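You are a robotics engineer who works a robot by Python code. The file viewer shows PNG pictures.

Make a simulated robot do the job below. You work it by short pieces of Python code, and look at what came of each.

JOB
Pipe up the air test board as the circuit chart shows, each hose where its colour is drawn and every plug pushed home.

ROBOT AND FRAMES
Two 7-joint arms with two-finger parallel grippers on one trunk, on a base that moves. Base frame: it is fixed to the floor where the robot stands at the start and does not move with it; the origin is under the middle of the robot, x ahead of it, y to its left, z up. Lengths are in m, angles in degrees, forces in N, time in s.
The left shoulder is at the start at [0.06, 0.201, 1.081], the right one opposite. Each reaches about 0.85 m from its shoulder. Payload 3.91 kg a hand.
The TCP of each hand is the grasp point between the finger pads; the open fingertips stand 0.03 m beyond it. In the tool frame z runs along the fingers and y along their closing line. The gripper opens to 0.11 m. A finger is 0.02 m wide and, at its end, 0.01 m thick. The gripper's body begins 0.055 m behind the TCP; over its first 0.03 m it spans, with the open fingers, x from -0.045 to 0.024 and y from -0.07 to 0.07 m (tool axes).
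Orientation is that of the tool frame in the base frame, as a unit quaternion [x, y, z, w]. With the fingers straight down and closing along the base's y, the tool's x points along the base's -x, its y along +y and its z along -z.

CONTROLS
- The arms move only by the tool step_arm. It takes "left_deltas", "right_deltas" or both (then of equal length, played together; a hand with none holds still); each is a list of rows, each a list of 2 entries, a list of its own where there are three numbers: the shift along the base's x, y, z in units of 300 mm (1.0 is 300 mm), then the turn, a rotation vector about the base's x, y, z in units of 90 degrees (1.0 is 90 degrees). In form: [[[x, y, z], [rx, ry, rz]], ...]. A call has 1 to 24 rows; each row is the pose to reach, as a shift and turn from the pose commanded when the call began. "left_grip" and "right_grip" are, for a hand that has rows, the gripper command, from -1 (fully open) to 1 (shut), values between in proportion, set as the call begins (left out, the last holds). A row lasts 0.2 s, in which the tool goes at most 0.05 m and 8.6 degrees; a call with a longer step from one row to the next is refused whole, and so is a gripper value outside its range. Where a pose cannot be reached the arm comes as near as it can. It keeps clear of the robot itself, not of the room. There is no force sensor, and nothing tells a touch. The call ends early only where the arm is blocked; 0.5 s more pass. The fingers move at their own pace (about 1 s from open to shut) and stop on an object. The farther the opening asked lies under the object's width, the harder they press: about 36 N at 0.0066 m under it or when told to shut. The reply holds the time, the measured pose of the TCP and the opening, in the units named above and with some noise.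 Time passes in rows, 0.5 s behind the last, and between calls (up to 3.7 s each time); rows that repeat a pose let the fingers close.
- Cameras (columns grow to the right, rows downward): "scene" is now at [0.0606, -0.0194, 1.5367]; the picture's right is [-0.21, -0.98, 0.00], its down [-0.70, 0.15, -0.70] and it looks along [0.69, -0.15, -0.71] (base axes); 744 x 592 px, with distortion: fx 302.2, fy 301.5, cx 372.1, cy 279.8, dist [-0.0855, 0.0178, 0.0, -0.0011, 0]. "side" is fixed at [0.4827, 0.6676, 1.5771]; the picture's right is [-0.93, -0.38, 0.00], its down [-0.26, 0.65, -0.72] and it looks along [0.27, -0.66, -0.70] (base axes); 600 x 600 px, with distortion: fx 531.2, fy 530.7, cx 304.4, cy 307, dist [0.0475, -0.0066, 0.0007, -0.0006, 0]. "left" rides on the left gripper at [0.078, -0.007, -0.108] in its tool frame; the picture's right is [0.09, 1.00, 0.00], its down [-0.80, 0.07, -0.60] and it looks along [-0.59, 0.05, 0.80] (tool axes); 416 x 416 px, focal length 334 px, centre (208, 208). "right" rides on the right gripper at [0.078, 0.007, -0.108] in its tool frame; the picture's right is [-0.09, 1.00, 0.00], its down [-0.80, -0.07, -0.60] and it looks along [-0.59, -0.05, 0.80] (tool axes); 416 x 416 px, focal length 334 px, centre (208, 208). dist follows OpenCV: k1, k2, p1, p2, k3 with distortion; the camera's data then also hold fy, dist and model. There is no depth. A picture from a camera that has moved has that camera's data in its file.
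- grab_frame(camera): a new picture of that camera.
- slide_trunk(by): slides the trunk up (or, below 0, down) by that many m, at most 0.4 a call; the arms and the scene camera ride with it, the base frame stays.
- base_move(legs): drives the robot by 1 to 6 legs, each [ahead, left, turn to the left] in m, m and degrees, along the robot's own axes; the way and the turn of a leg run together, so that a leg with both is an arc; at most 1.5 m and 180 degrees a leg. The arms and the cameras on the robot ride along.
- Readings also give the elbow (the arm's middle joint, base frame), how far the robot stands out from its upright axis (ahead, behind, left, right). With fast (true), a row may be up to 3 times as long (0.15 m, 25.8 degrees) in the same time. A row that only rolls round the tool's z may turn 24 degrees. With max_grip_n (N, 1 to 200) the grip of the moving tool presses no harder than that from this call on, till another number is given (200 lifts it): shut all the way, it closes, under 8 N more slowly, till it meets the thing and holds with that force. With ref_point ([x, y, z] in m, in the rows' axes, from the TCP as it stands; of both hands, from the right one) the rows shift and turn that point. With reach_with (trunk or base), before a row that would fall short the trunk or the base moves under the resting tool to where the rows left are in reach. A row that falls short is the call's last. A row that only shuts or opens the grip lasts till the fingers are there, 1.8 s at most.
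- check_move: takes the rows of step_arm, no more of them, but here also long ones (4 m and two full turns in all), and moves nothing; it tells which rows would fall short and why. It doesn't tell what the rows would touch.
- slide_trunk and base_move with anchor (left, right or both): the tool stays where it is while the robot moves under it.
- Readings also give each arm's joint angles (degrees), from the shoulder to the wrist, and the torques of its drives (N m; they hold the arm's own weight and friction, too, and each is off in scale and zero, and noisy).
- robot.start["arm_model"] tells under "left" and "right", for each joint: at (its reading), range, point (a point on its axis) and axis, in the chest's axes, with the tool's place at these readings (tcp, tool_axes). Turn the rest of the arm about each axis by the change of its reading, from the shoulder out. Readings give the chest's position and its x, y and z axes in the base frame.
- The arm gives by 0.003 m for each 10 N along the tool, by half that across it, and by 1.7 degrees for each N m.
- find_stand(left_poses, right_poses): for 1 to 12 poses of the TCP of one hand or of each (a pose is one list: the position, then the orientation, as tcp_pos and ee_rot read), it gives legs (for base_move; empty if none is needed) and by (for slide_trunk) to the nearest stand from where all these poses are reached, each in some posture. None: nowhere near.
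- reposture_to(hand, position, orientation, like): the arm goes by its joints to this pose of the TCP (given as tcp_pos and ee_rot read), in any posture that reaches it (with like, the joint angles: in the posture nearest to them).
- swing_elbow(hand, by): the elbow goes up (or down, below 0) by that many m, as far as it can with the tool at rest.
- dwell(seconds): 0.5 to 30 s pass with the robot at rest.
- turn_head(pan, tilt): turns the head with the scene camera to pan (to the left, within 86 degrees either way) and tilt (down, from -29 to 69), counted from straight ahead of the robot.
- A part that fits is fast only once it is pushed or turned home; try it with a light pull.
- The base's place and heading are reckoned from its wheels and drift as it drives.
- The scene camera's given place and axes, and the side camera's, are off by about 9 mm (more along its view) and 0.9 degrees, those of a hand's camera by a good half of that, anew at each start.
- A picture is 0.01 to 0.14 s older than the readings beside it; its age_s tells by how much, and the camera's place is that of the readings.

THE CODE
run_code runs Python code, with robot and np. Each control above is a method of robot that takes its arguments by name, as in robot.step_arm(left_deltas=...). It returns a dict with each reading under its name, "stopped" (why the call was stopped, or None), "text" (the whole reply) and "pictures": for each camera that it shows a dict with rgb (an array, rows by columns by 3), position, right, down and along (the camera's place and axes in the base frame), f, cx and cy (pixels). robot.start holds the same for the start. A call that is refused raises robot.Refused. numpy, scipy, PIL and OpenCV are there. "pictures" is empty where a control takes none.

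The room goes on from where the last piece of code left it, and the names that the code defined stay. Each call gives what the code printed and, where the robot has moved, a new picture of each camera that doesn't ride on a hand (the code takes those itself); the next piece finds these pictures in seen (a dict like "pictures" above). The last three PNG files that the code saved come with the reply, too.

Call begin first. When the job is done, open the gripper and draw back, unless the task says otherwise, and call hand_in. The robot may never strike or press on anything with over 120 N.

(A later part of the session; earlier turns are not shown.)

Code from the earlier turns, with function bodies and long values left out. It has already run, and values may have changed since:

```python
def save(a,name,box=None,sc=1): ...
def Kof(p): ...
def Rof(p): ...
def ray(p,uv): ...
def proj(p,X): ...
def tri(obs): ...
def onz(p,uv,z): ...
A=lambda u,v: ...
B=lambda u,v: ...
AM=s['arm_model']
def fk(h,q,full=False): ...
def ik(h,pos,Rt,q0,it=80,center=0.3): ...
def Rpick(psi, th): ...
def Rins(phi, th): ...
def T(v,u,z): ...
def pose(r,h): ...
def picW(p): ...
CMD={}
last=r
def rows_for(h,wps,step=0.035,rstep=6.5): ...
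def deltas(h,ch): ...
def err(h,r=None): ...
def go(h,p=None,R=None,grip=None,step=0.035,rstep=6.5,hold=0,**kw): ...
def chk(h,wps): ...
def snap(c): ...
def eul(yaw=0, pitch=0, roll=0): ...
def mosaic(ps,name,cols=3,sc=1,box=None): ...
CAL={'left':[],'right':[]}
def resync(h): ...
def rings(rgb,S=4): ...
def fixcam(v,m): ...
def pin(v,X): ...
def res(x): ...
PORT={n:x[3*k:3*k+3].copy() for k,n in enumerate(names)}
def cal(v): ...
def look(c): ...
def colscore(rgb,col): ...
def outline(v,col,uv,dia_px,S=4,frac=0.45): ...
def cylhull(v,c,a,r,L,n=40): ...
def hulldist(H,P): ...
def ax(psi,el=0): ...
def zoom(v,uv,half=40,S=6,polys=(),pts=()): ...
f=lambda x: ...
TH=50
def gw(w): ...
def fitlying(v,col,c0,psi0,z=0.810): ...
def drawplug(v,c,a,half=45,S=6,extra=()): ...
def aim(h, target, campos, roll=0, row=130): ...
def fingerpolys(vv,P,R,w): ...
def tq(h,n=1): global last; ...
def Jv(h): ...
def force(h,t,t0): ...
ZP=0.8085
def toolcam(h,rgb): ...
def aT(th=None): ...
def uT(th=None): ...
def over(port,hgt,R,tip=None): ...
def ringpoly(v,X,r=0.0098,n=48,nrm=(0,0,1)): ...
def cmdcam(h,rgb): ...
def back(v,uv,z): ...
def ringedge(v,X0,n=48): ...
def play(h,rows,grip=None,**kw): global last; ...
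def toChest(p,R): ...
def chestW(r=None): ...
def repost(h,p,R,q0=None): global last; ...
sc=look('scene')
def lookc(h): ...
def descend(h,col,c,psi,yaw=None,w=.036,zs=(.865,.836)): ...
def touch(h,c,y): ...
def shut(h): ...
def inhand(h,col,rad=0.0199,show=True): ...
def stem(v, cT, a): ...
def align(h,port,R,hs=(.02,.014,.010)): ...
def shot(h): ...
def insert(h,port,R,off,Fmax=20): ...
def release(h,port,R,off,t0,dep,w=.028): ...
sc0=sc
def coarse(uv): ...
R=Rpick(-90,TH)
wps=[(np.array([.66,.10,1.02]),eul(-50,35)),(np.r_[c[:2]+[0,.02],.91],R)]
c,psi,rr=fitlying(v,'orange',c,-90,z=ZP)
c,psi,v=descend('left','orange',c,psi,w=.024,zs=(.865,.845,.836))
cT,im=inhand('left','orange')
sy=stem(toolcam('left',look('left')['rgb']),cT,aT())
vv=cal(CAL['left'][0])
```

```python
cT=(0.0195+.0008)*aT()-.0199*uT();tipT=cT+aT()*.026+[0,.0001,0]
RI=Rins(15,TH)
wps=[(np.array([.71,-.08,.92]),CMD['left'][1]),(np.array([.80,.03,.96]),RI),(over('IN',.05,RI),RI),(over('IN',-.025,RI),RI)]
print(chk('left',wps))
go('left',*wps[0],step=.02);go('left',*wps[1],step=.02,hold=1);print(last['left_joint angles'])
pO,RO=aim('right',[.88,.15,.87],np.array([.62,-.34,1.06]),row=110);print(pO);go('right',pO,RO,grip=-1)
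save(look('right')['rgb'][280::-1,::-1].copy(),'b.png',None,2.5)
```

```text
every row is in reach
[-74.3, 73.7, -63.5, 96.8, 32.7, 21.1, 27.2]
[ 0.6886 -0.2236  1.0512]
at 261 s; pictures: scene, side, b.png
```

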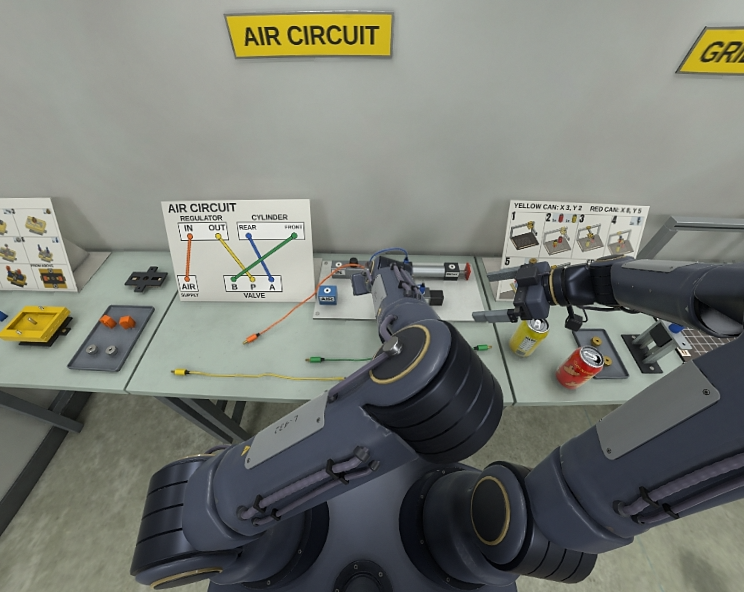

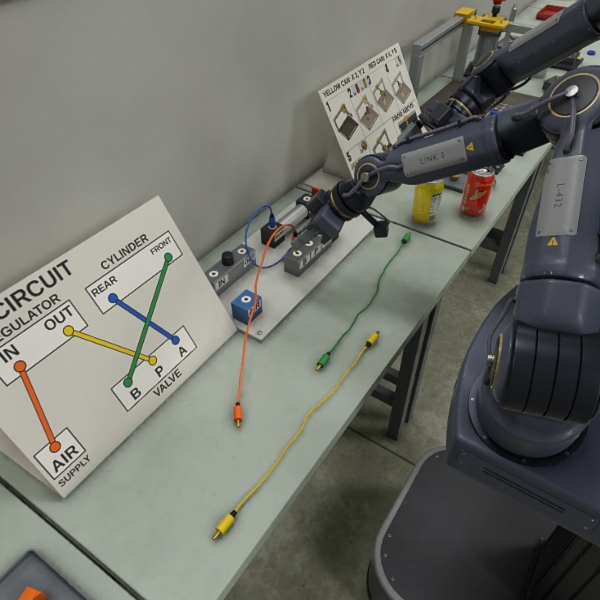

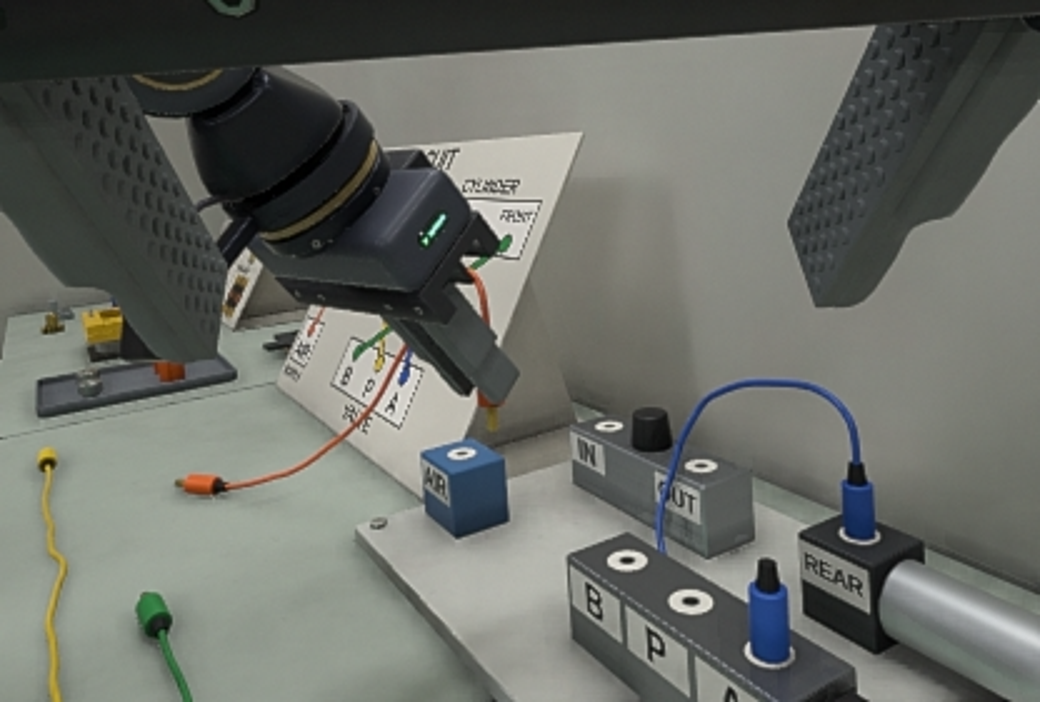

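```python
go('left',over('IN',.05,RI),RI,step=.015,hold=1);print(last['left_joint angles'])
off=align('left','IN',RI)
save(look('right')['rgb'][280::-1,::-1].copy(),'b.png',None,2.5)
```

```text
[-46.7, 73.3, -60.0, 73.9, 31.7, 23.8, 15.1]
0.02 plane [0.5332 1.0223 0.    ] size [ 3.0402  1.887  -1.6808] 48 err [-0.4847 -0.8004 -0.7277]
0.014 plane [0.6296 0.7229 0.    ] size [ 3.0785  1.5623 -1.5442] 48 err [-0.6318  1.0047 -0.5277]
0.01 plane [-0.5922  0.4641  0.    ] size [ 3.4248  1.8452 -2.4471] 48 err [ 0.6496 -1.3948  0.1723]
off [1.8349 1.2923 0.    ]
at 268 s; pictures: scene, side, a.png, b.png
```

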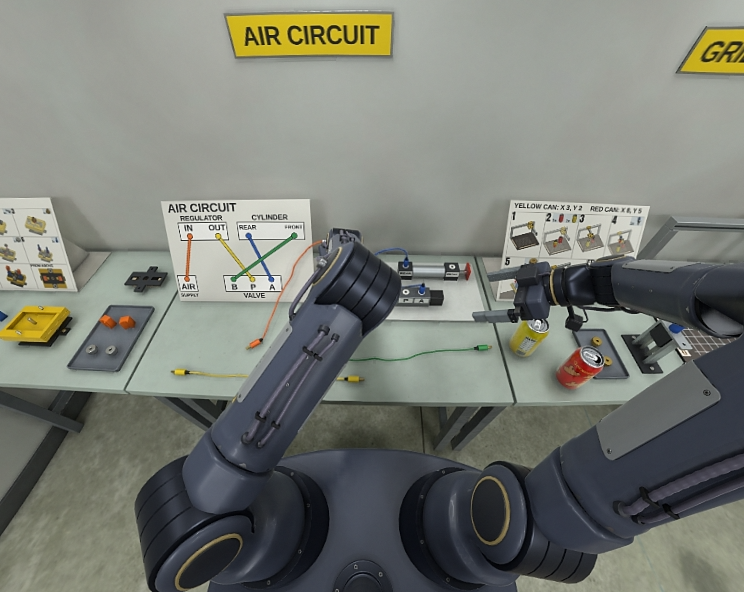

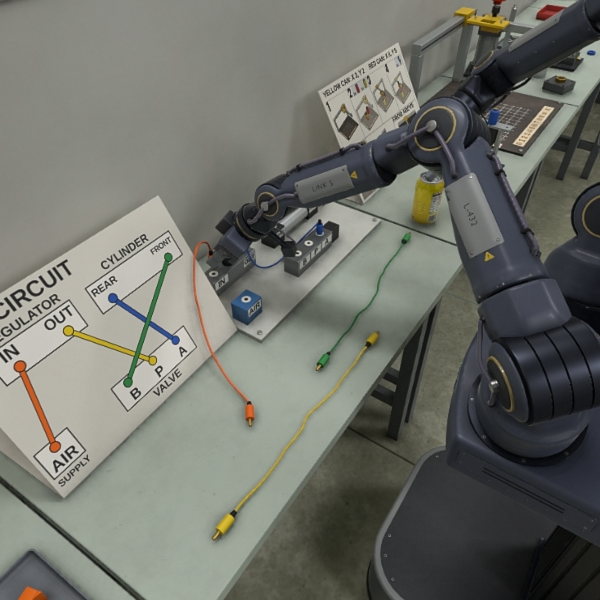

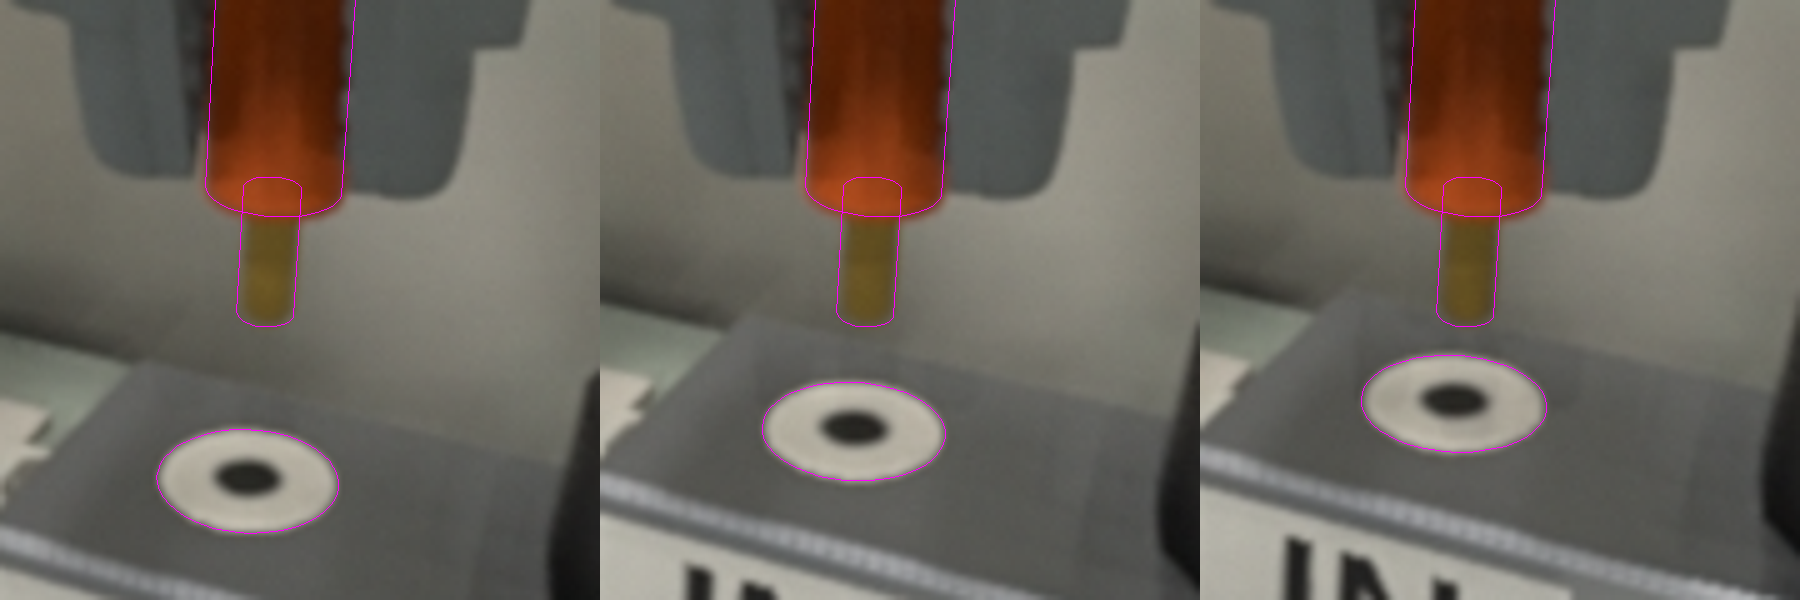

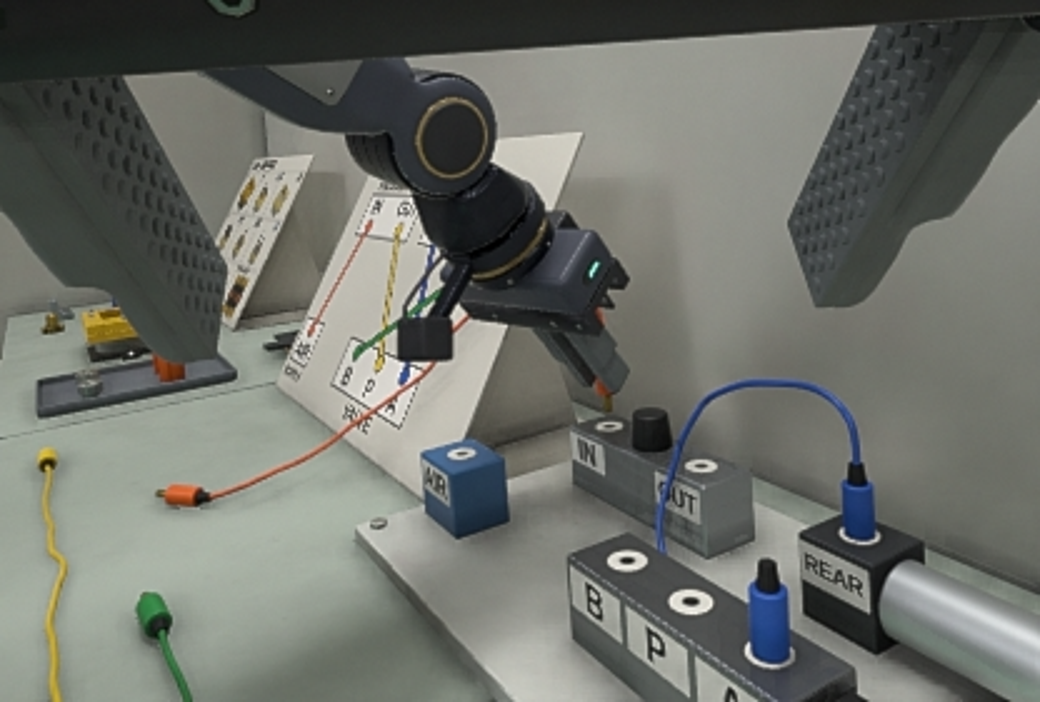

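```python
off=np.array([.0015,.0012,0]);go('left',over('IN',.003,RI)+off,RI,hold=1)
vo=look('right')
acc=np.mean([look('right')['rgb'].astype(float) for i in range(4)],0).astype(np.uint8);vo['rgb']=acc
mosaic([zoom(vo,pin(vo,PORT['IN']+[0,0,.008]),18,20)[::-1,::-1],zoom(look('left'),(210,130),40,9)[::-1,::-1]],'a.png',2)
```

```text
at 270 s; pictures: scene, side, a.png
```

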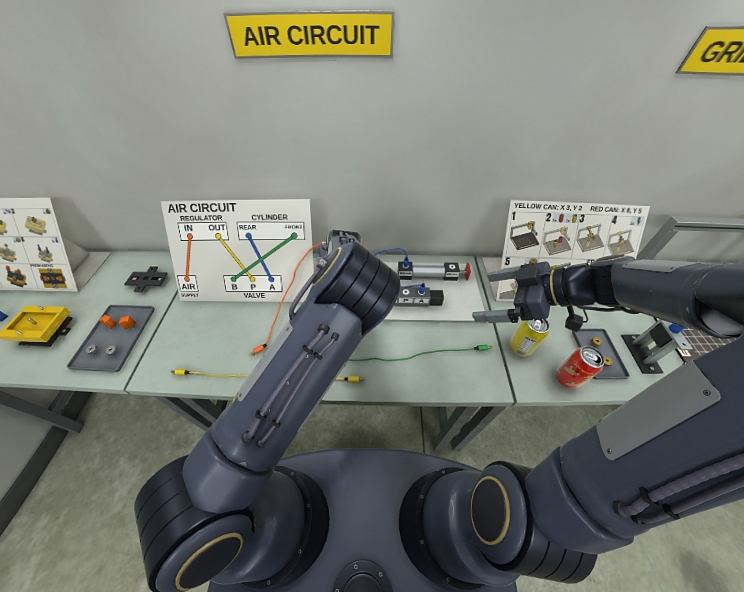

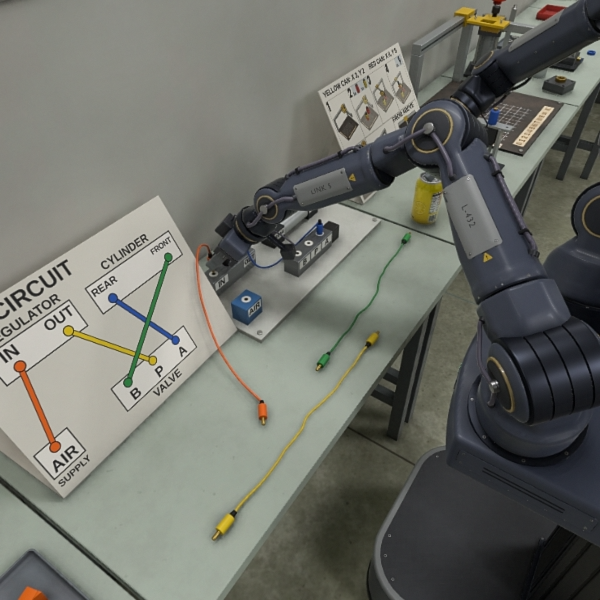

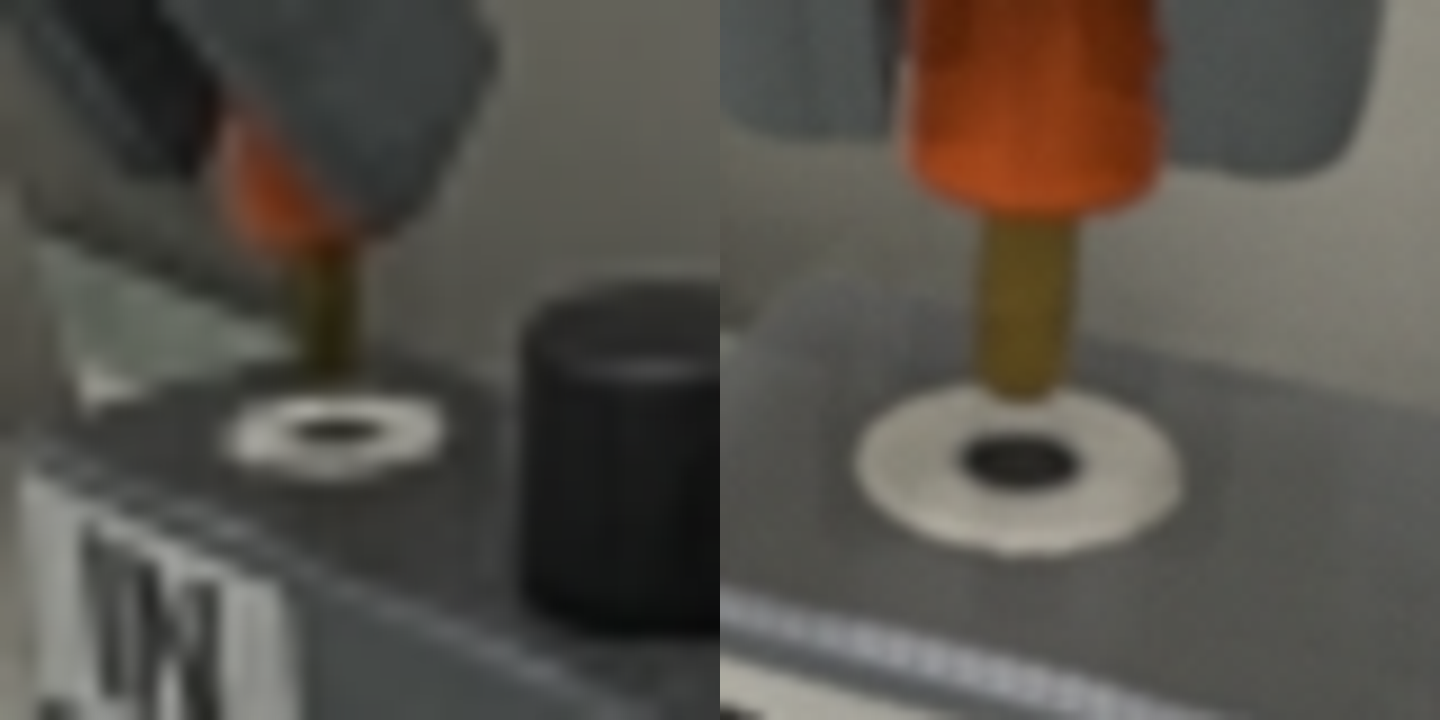

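```python
off=np.array([.002,.0014,0])
off2,t0,hg,dep,e=insert('left','IN',RI,off)
```

```text
0.0 off [2.  1.4] depth -0.5 F [-0.3  0.1  0.5]
-2.0 off [2.  1.4] depth 2.2 F [-0.1  0.   0.2]
-4.0 off [2.  1.4] depth 4.4 F [-2.2 -0.4  1.6]
-6.0 off [1.6 1.3] depth 4.7 F [-1.3  0.2  2.8]
-8.0 off [1.4 1.4] depth 4.9 F [-2.1  0.4  5. ]
-10.0 off [1.1 1.4] depth 8.3 F [-1.3  0.4  3.6]
-12.0 off [0.9 1.5] depth 9.0 F [-2.1 -0.8  6.4]
-14.0 off [0.6 1.4] depth 9.5 F [-0.3  0.5  7.6]
-16.0 off [0.6 1.4] depth 9.5 F [-1.4 -0.2 10. ]
-18.0 off [0.3 1.3] depth 10.5 F [-1.5  1.1 12.3]
-20.0 off [0.1 1.5] depth 14.8 F [-1.3 -0.4 10.7]
-22.0 off [-0.1  1.4] depth 15.1 F [-1.4 -0.4 13.4]
-24.0 off [-0.4  1.4] depth 15.2 F [-2.8  0.1 18. ]
-26.0 off [-0.8  1.4] depth 15.3 F [-3.5  0.6 21.5]
at 288 s; pictures: scene, side, a.png
```

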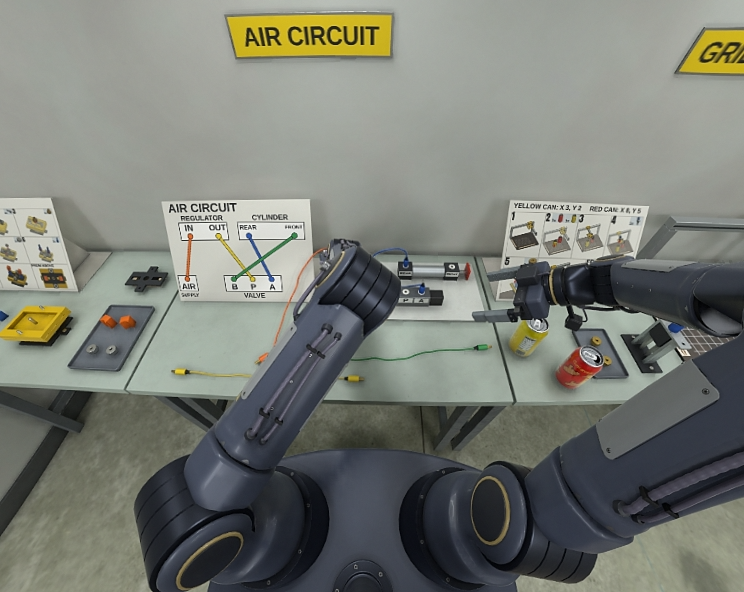

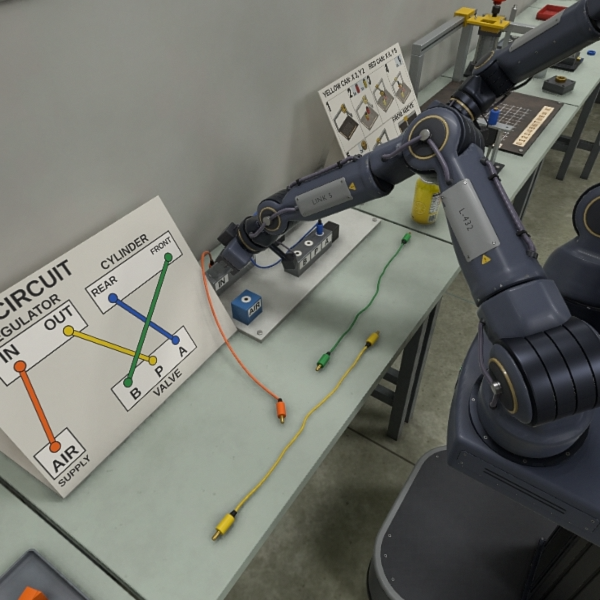

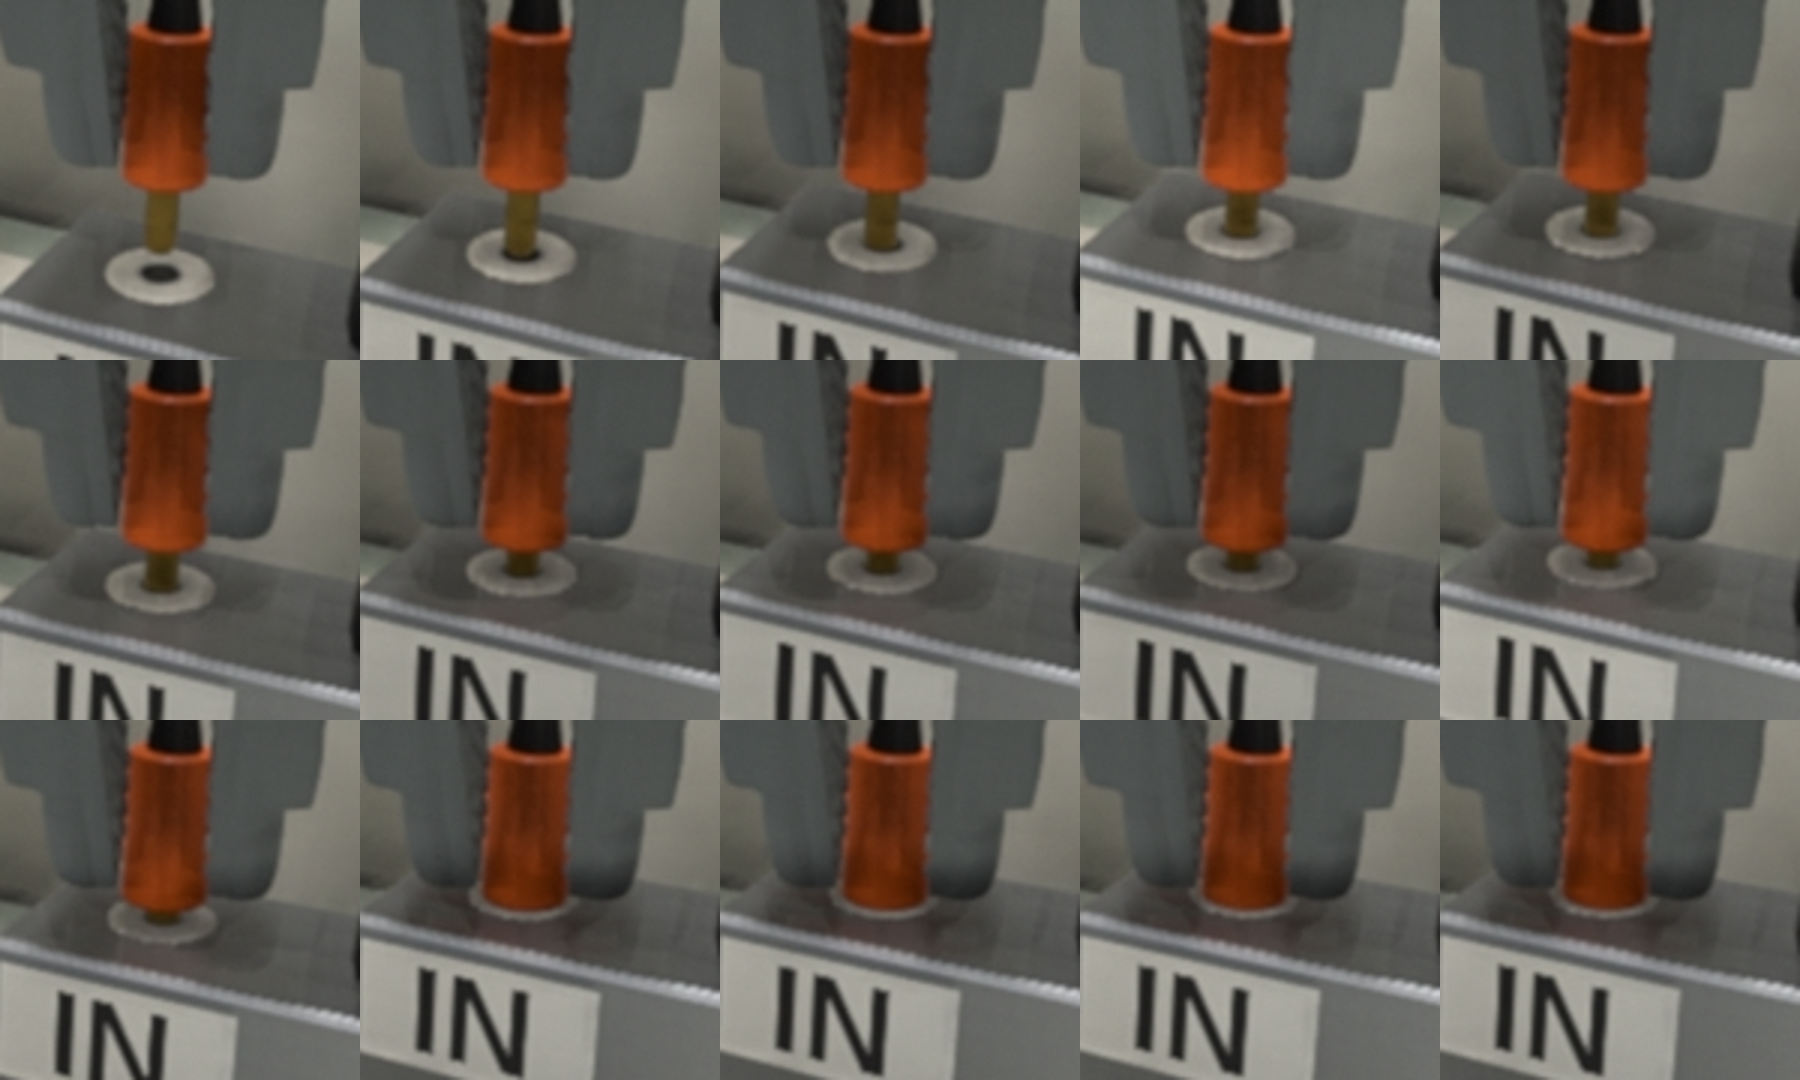

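```python
release('left','IN',RI,np.array([.0008,.0014,0]),t0,dep,w=.026)
go('left',[.72,.12,1.08],eul(0,20));print(last['left_joint angles'])
repost('left',[.64,.30,1.13],eul(0,0))
sc=look('scene');save(sc['rgb'],'c.png',(160,220,520,420),4)
```

```text
pull -18.3 depth 15.0 [-1.8  0.6  7. ]
pull -14.3 depth 14.8 [ 0.8 -0.3 -0.6]
pull -12.8 depth 14.7 [ 0.8 -0.7 -3.8]
0.0256 [0.3 0.  0.2]
[-76.6, 38.4, -69.5, 103.5, 16.1, 46.3, 3.9]
left like [-13.   4.  -8. 100. -20.  78.   9.] 0.0 got [-20.3, 3.7, -15.9, 100.8, -19.4, 77.7, 9.1] None (array([-0.0004,  0.0002,  0.0002]), array([ 0.   ,  0.   , -0.022]))
at 301 s; pictures: scene, side, a.png, b.png, c.png
```

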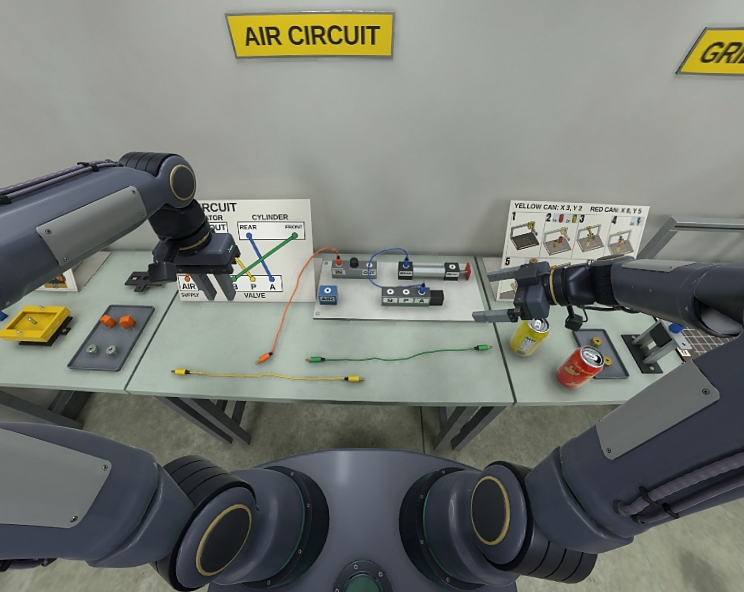

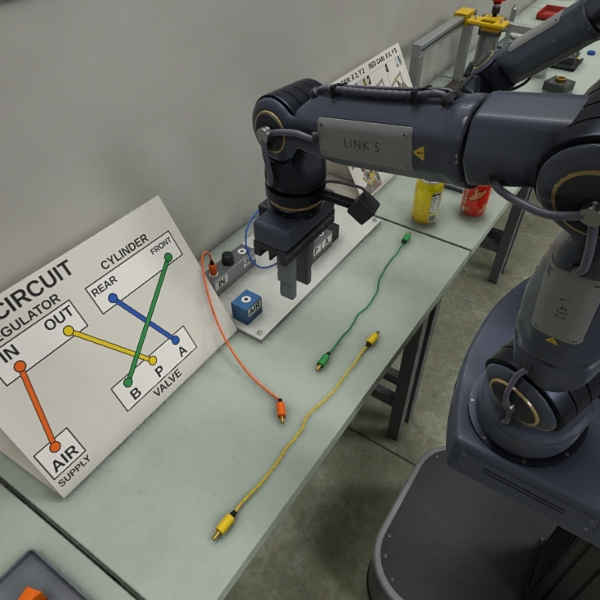

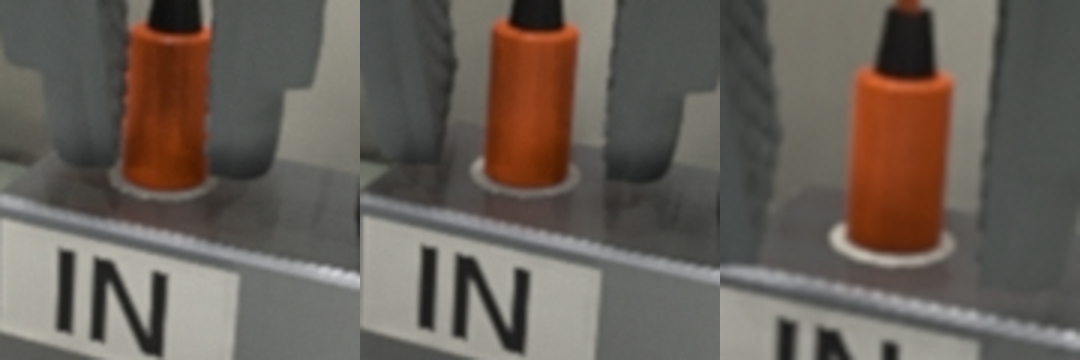

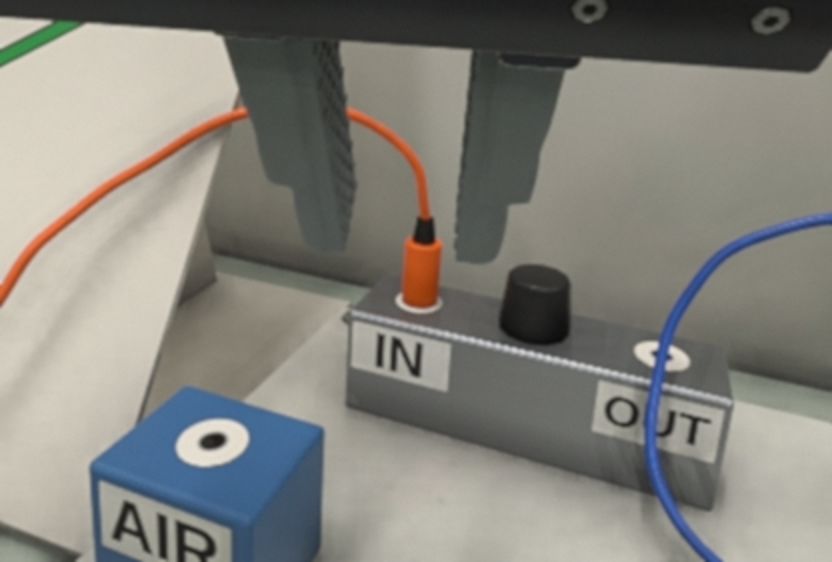

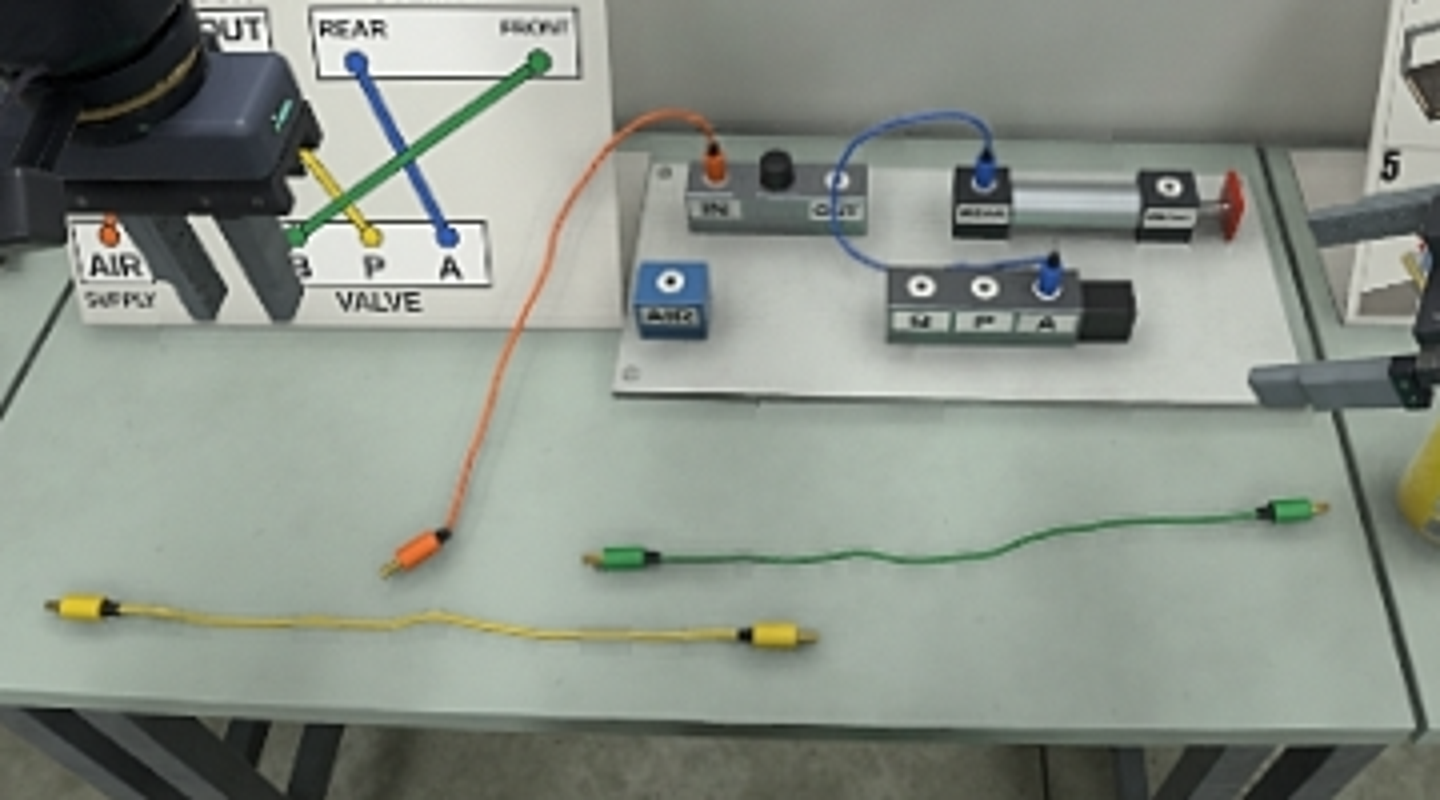

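```python
c=coarse((264.3,357.3));tp=coarse((256,363));bt=coarse((271.5,353.3));psi=np.degrees(np.arctan2(*(tp-bt)[1::-1]));print(c,psi)
R=Rpick(psi,TH);P=np.r_[(c-.0195*ax(psi))[:2],.828]
for h in('left','right'):
    q,e=ik(h,*toChest(P,R),AM[h]['at']);print(h,q.round(),e,fk(h,q,True)[2][3])
go('left',[.58,.50,1.13],eul(0,0));print(last['left_joint angles'])
wps=[(np.array([.68,.05,1.05]),eul(70,35)),(P+[0,0,.09],R)];print(chk('right',wps+[(P,R)]))
```

```text
[0.6727 0.3109 0.8085] 128.76386779389523
left [-22.  72. -30.  82. -24.  73. -28.] 1.6789597230242797e-16 [0.3556 0.1216 0.1393]
right [-27.  89.   8.  51.  28.  61.  67.] 2.7198024193098357e-16 [ 0.36   -0.061   0.0589]
[-2.4, -1.2, -32.6, 92.5, -18.1, 78.6, -28.1]
every row is in reach
at 303 s; pictures: scene, side
```

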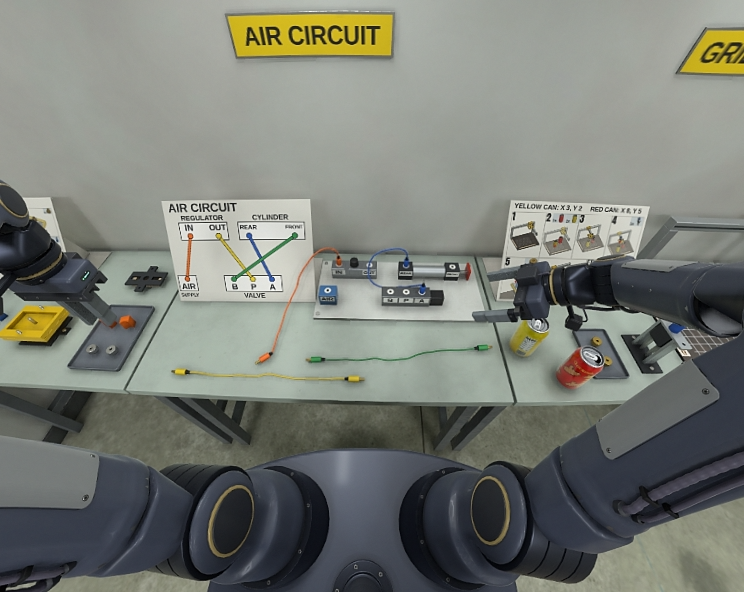

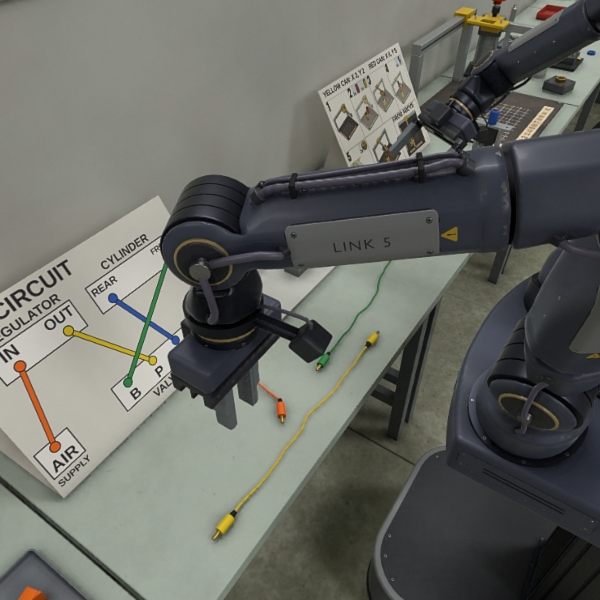

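```python
go('right',[.66,-.15,1.10],eul(0,0),grip=gw(.036));print(last['right_joint angles'])
repost('right',[.66,.0,1.06],eul(-20,0))
wps=[(P+[0,0,.09],R)];print(chk('right',wps+[(P,R)]))
go('right',*wps[0],hold=1);print(last['right_joint angles'])
v=lookc('right');save(v['rgb'],'b.png',None,2)
c,psi,rr=fitlying(v,'orange',c,psi,z=ZP);print(c,psi,rr);mosaic([drawplug(v,c,ax(psi))],'a.png',1)
```

```text
[-26.0, 12.2, -13.5, 101.7, -17.8, 71.9, 19.0]
right like [-37.  27.  -8.  99. -15.  65.  58.] 0.0 got [-38.3, 27.3, -8.3, 98.9, -14.6, 65.3, 58.1] None (array([0.0005, 0.0008, 0.0008]), array([ 0.009 ,  0.1143, -0.2139]))
every row is in reach
[-28.9, 78.5, 9.1, 55.3, 26.9, 64.0, 73.0]
[0.666  0.3073 0.8085] 130.1036354013729 0.00715549662018211
at 311 s; pictures: scene, side, b.png, a.png
```

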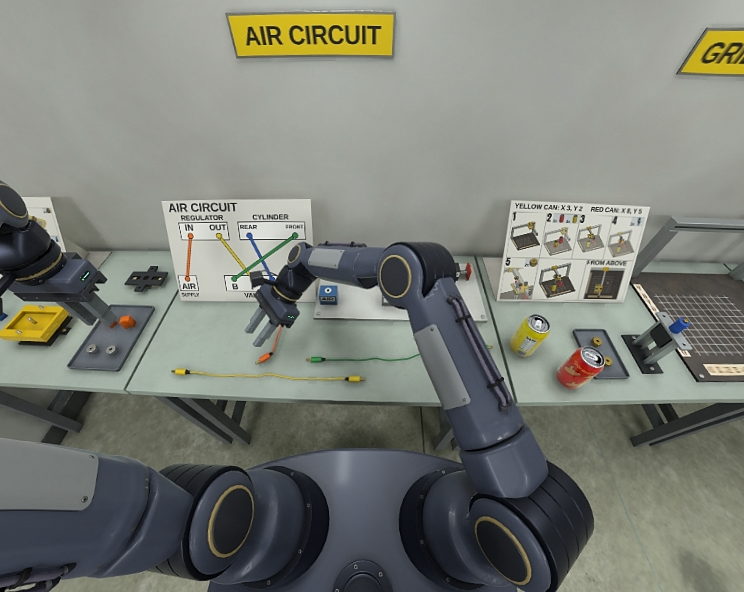

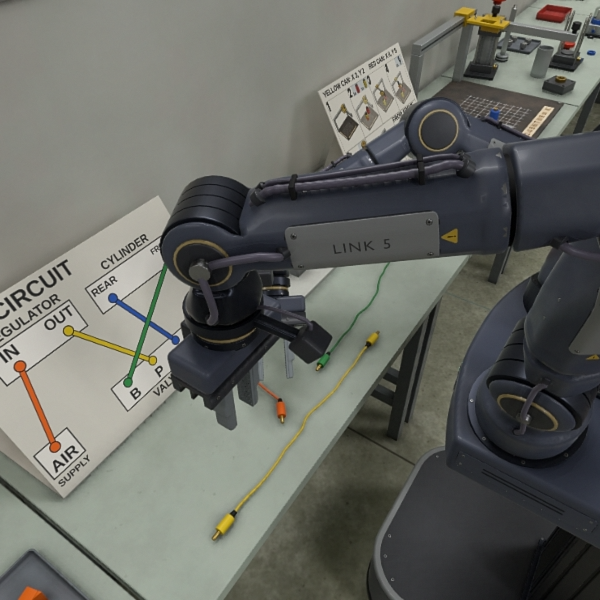

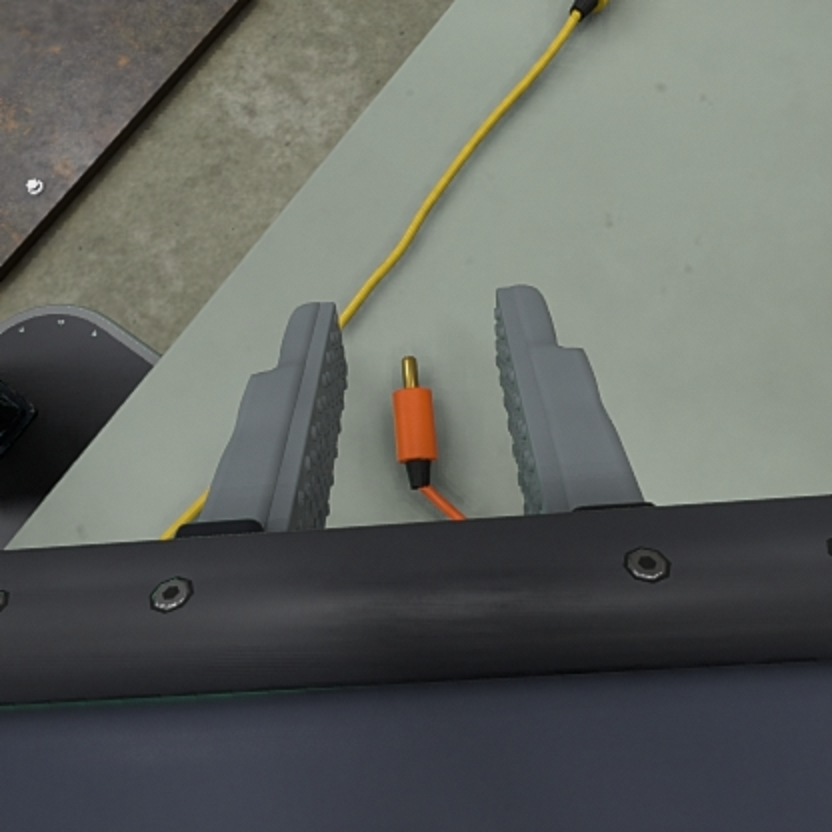

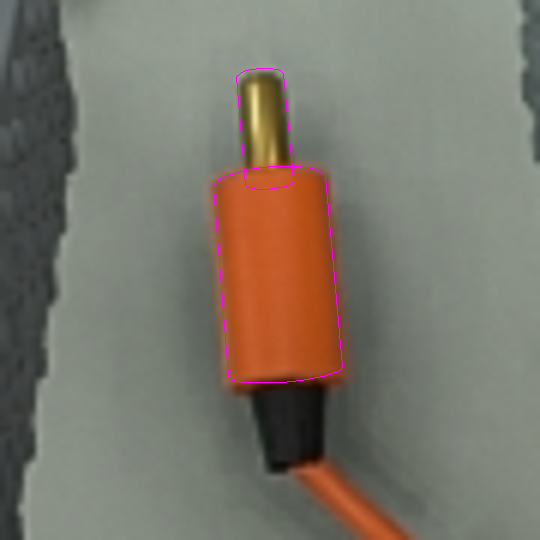

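```python
c,psi,v=descend('right','orange',c,psi,w=.034,zs=(.865,.845,.836,.833))
ims=[zoom(v,(210,175),60,6)]
zc,t0=touch('right',c,psi)
v=lookc('right');c2,psi2,rr=fitlying(v,'orange',c,psi,z=ZP);print(c2-c,psi2-psi)
assert np.linalg.norm(c2-c)<.003
shut('right')
go('right',CMD['right'][0]+[.005,-.005,.02],step=.01,hold=1)
cT,im=inhand('right','orange');mosaic(ims+[im],'a.png',2)
sy=stem(toolcam('right',look('right')['rgb']),cT,aT());print(sy*1000)
```

```text
0.865 [0.6664 0.3078 0.8085] 130.2 0.0072 [ 0.0011  0.0012 -0.0002]
0.845 [0.6665 0.3074 0.8085] 130.2 0.0071 [0.0005 0.0014 0.0004]
0.836 [0.6675 0.3079 0.8085] 130.3 0.0071 [-0.0007  0.0004  0.0007]
0.833 [0.6673 0.308  0.8085] 130.4 0.0071 [-0.0002  0.0014 -0.0003]
0.831 [-0.0706 -0.0952  0.3084]
0.83 [-0.0647  0.3011 -0.0508]
0.829 [-0.1294  0.0456  0.109 ]
0.828 [-0.1365 -0.0819 -0.0198]
0.827 [ 0.0335 -0.0217  0.3502]
0.826 [-0.2536 -0.2087  2.5091]
contact 0.826784089461508
[-0.0003  0.001   0.    ] 0.14638403227871777
width 0.0134
in hand shift mm [ 1.2807 -0.1964]
[0.2 0.2 0.2 0.2]
at 328 s; pictures: scene, side, a.png
```

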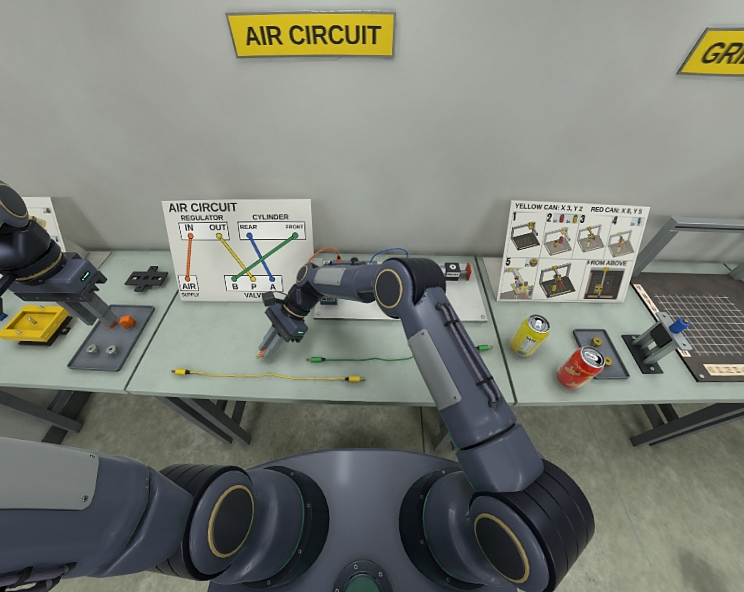

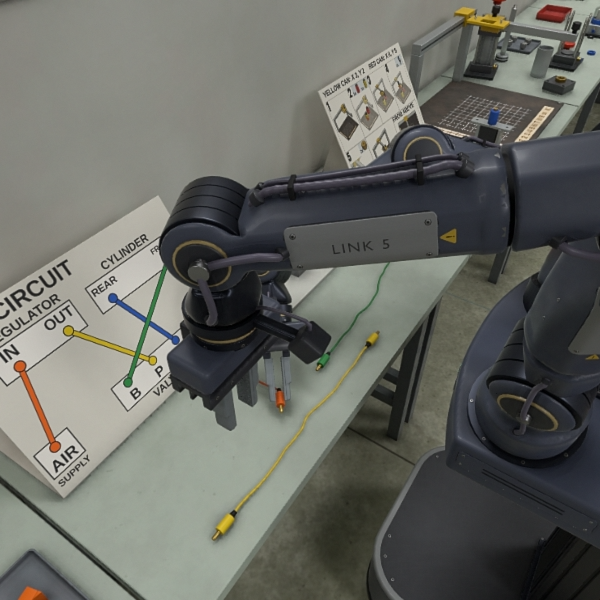

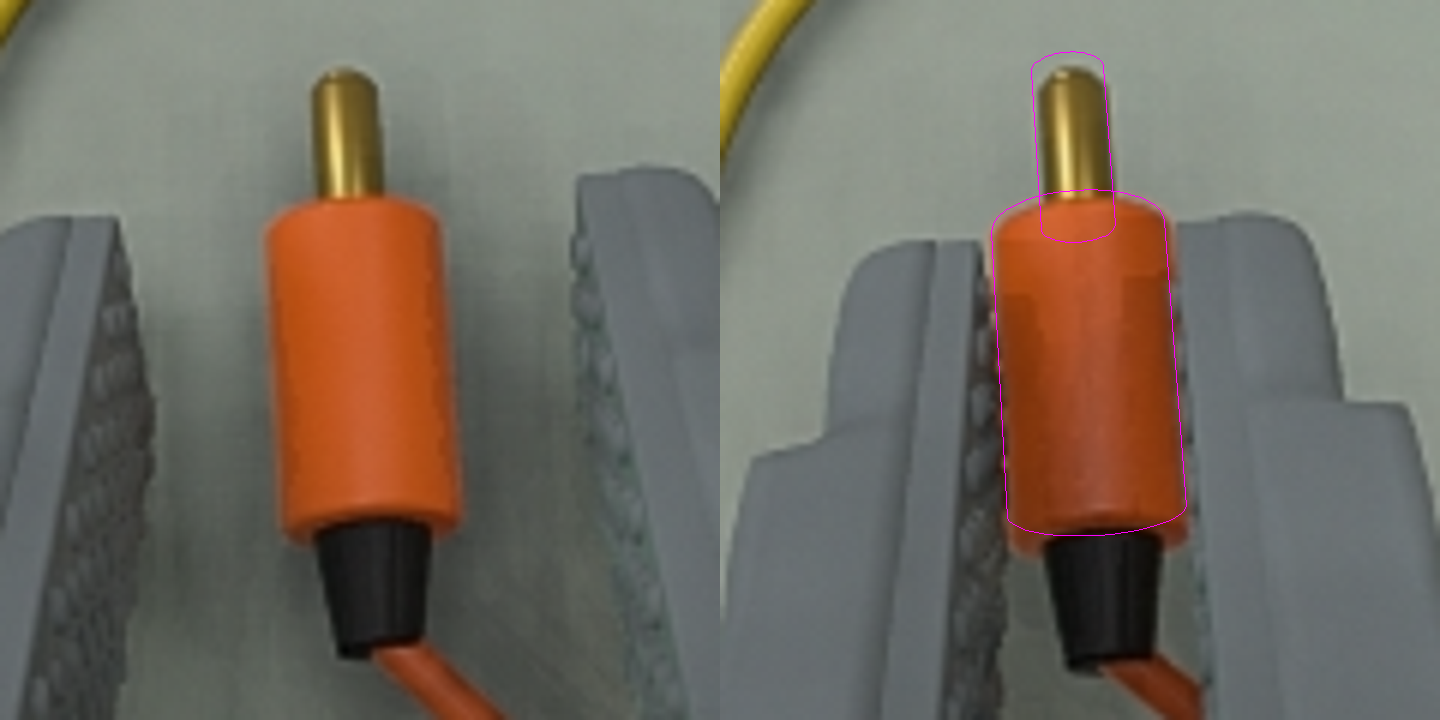

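```python
cT=(0.0195+.0003)*aT()-.0199*uT();tipT=cT+aT()*.026
RI=Rins(10,TH)
wps=[(np.array([.70,.26,.92]),CMD['right'][1]),(np.array([.75,.19,.96]),RI),(over('AIR',.04,RI),RI),(over('AIR',-.025,RI),RI)]
print(chk('right',wps))
go('right',*wps[0],step=.02);go('right',*wps[1],step=.02,hold=1);print(last['right_joint angles'])
a1=look('right')
go('right',*wps[2],step=.015,hold=1);print(last['right_joint angles'])
a2=look('right')
pO,RO=aim('left',[.88,.15,.87],np.array([.62,.58,1.04]),row=110);print(pO);go('left',pO,RO,grip=-1)
mosaic([a1['rgb'][280::-1,::-1],a2['rgb'][280::-1,::-1],look('left')['rgb'][280::-1,::-1]],'a.png',2,2)
```

```text
every row is in reach
[-70.4, 62.7, -34.9, 92.5, -27.3, 16.6, 65.0]
[-54.3, 64.7, -30.0, 82.7, -29.1, 15.3, 55.4]
[0.7034 0.4621 1.0319]
at 337 s; pictures: scene, side, a.png
```

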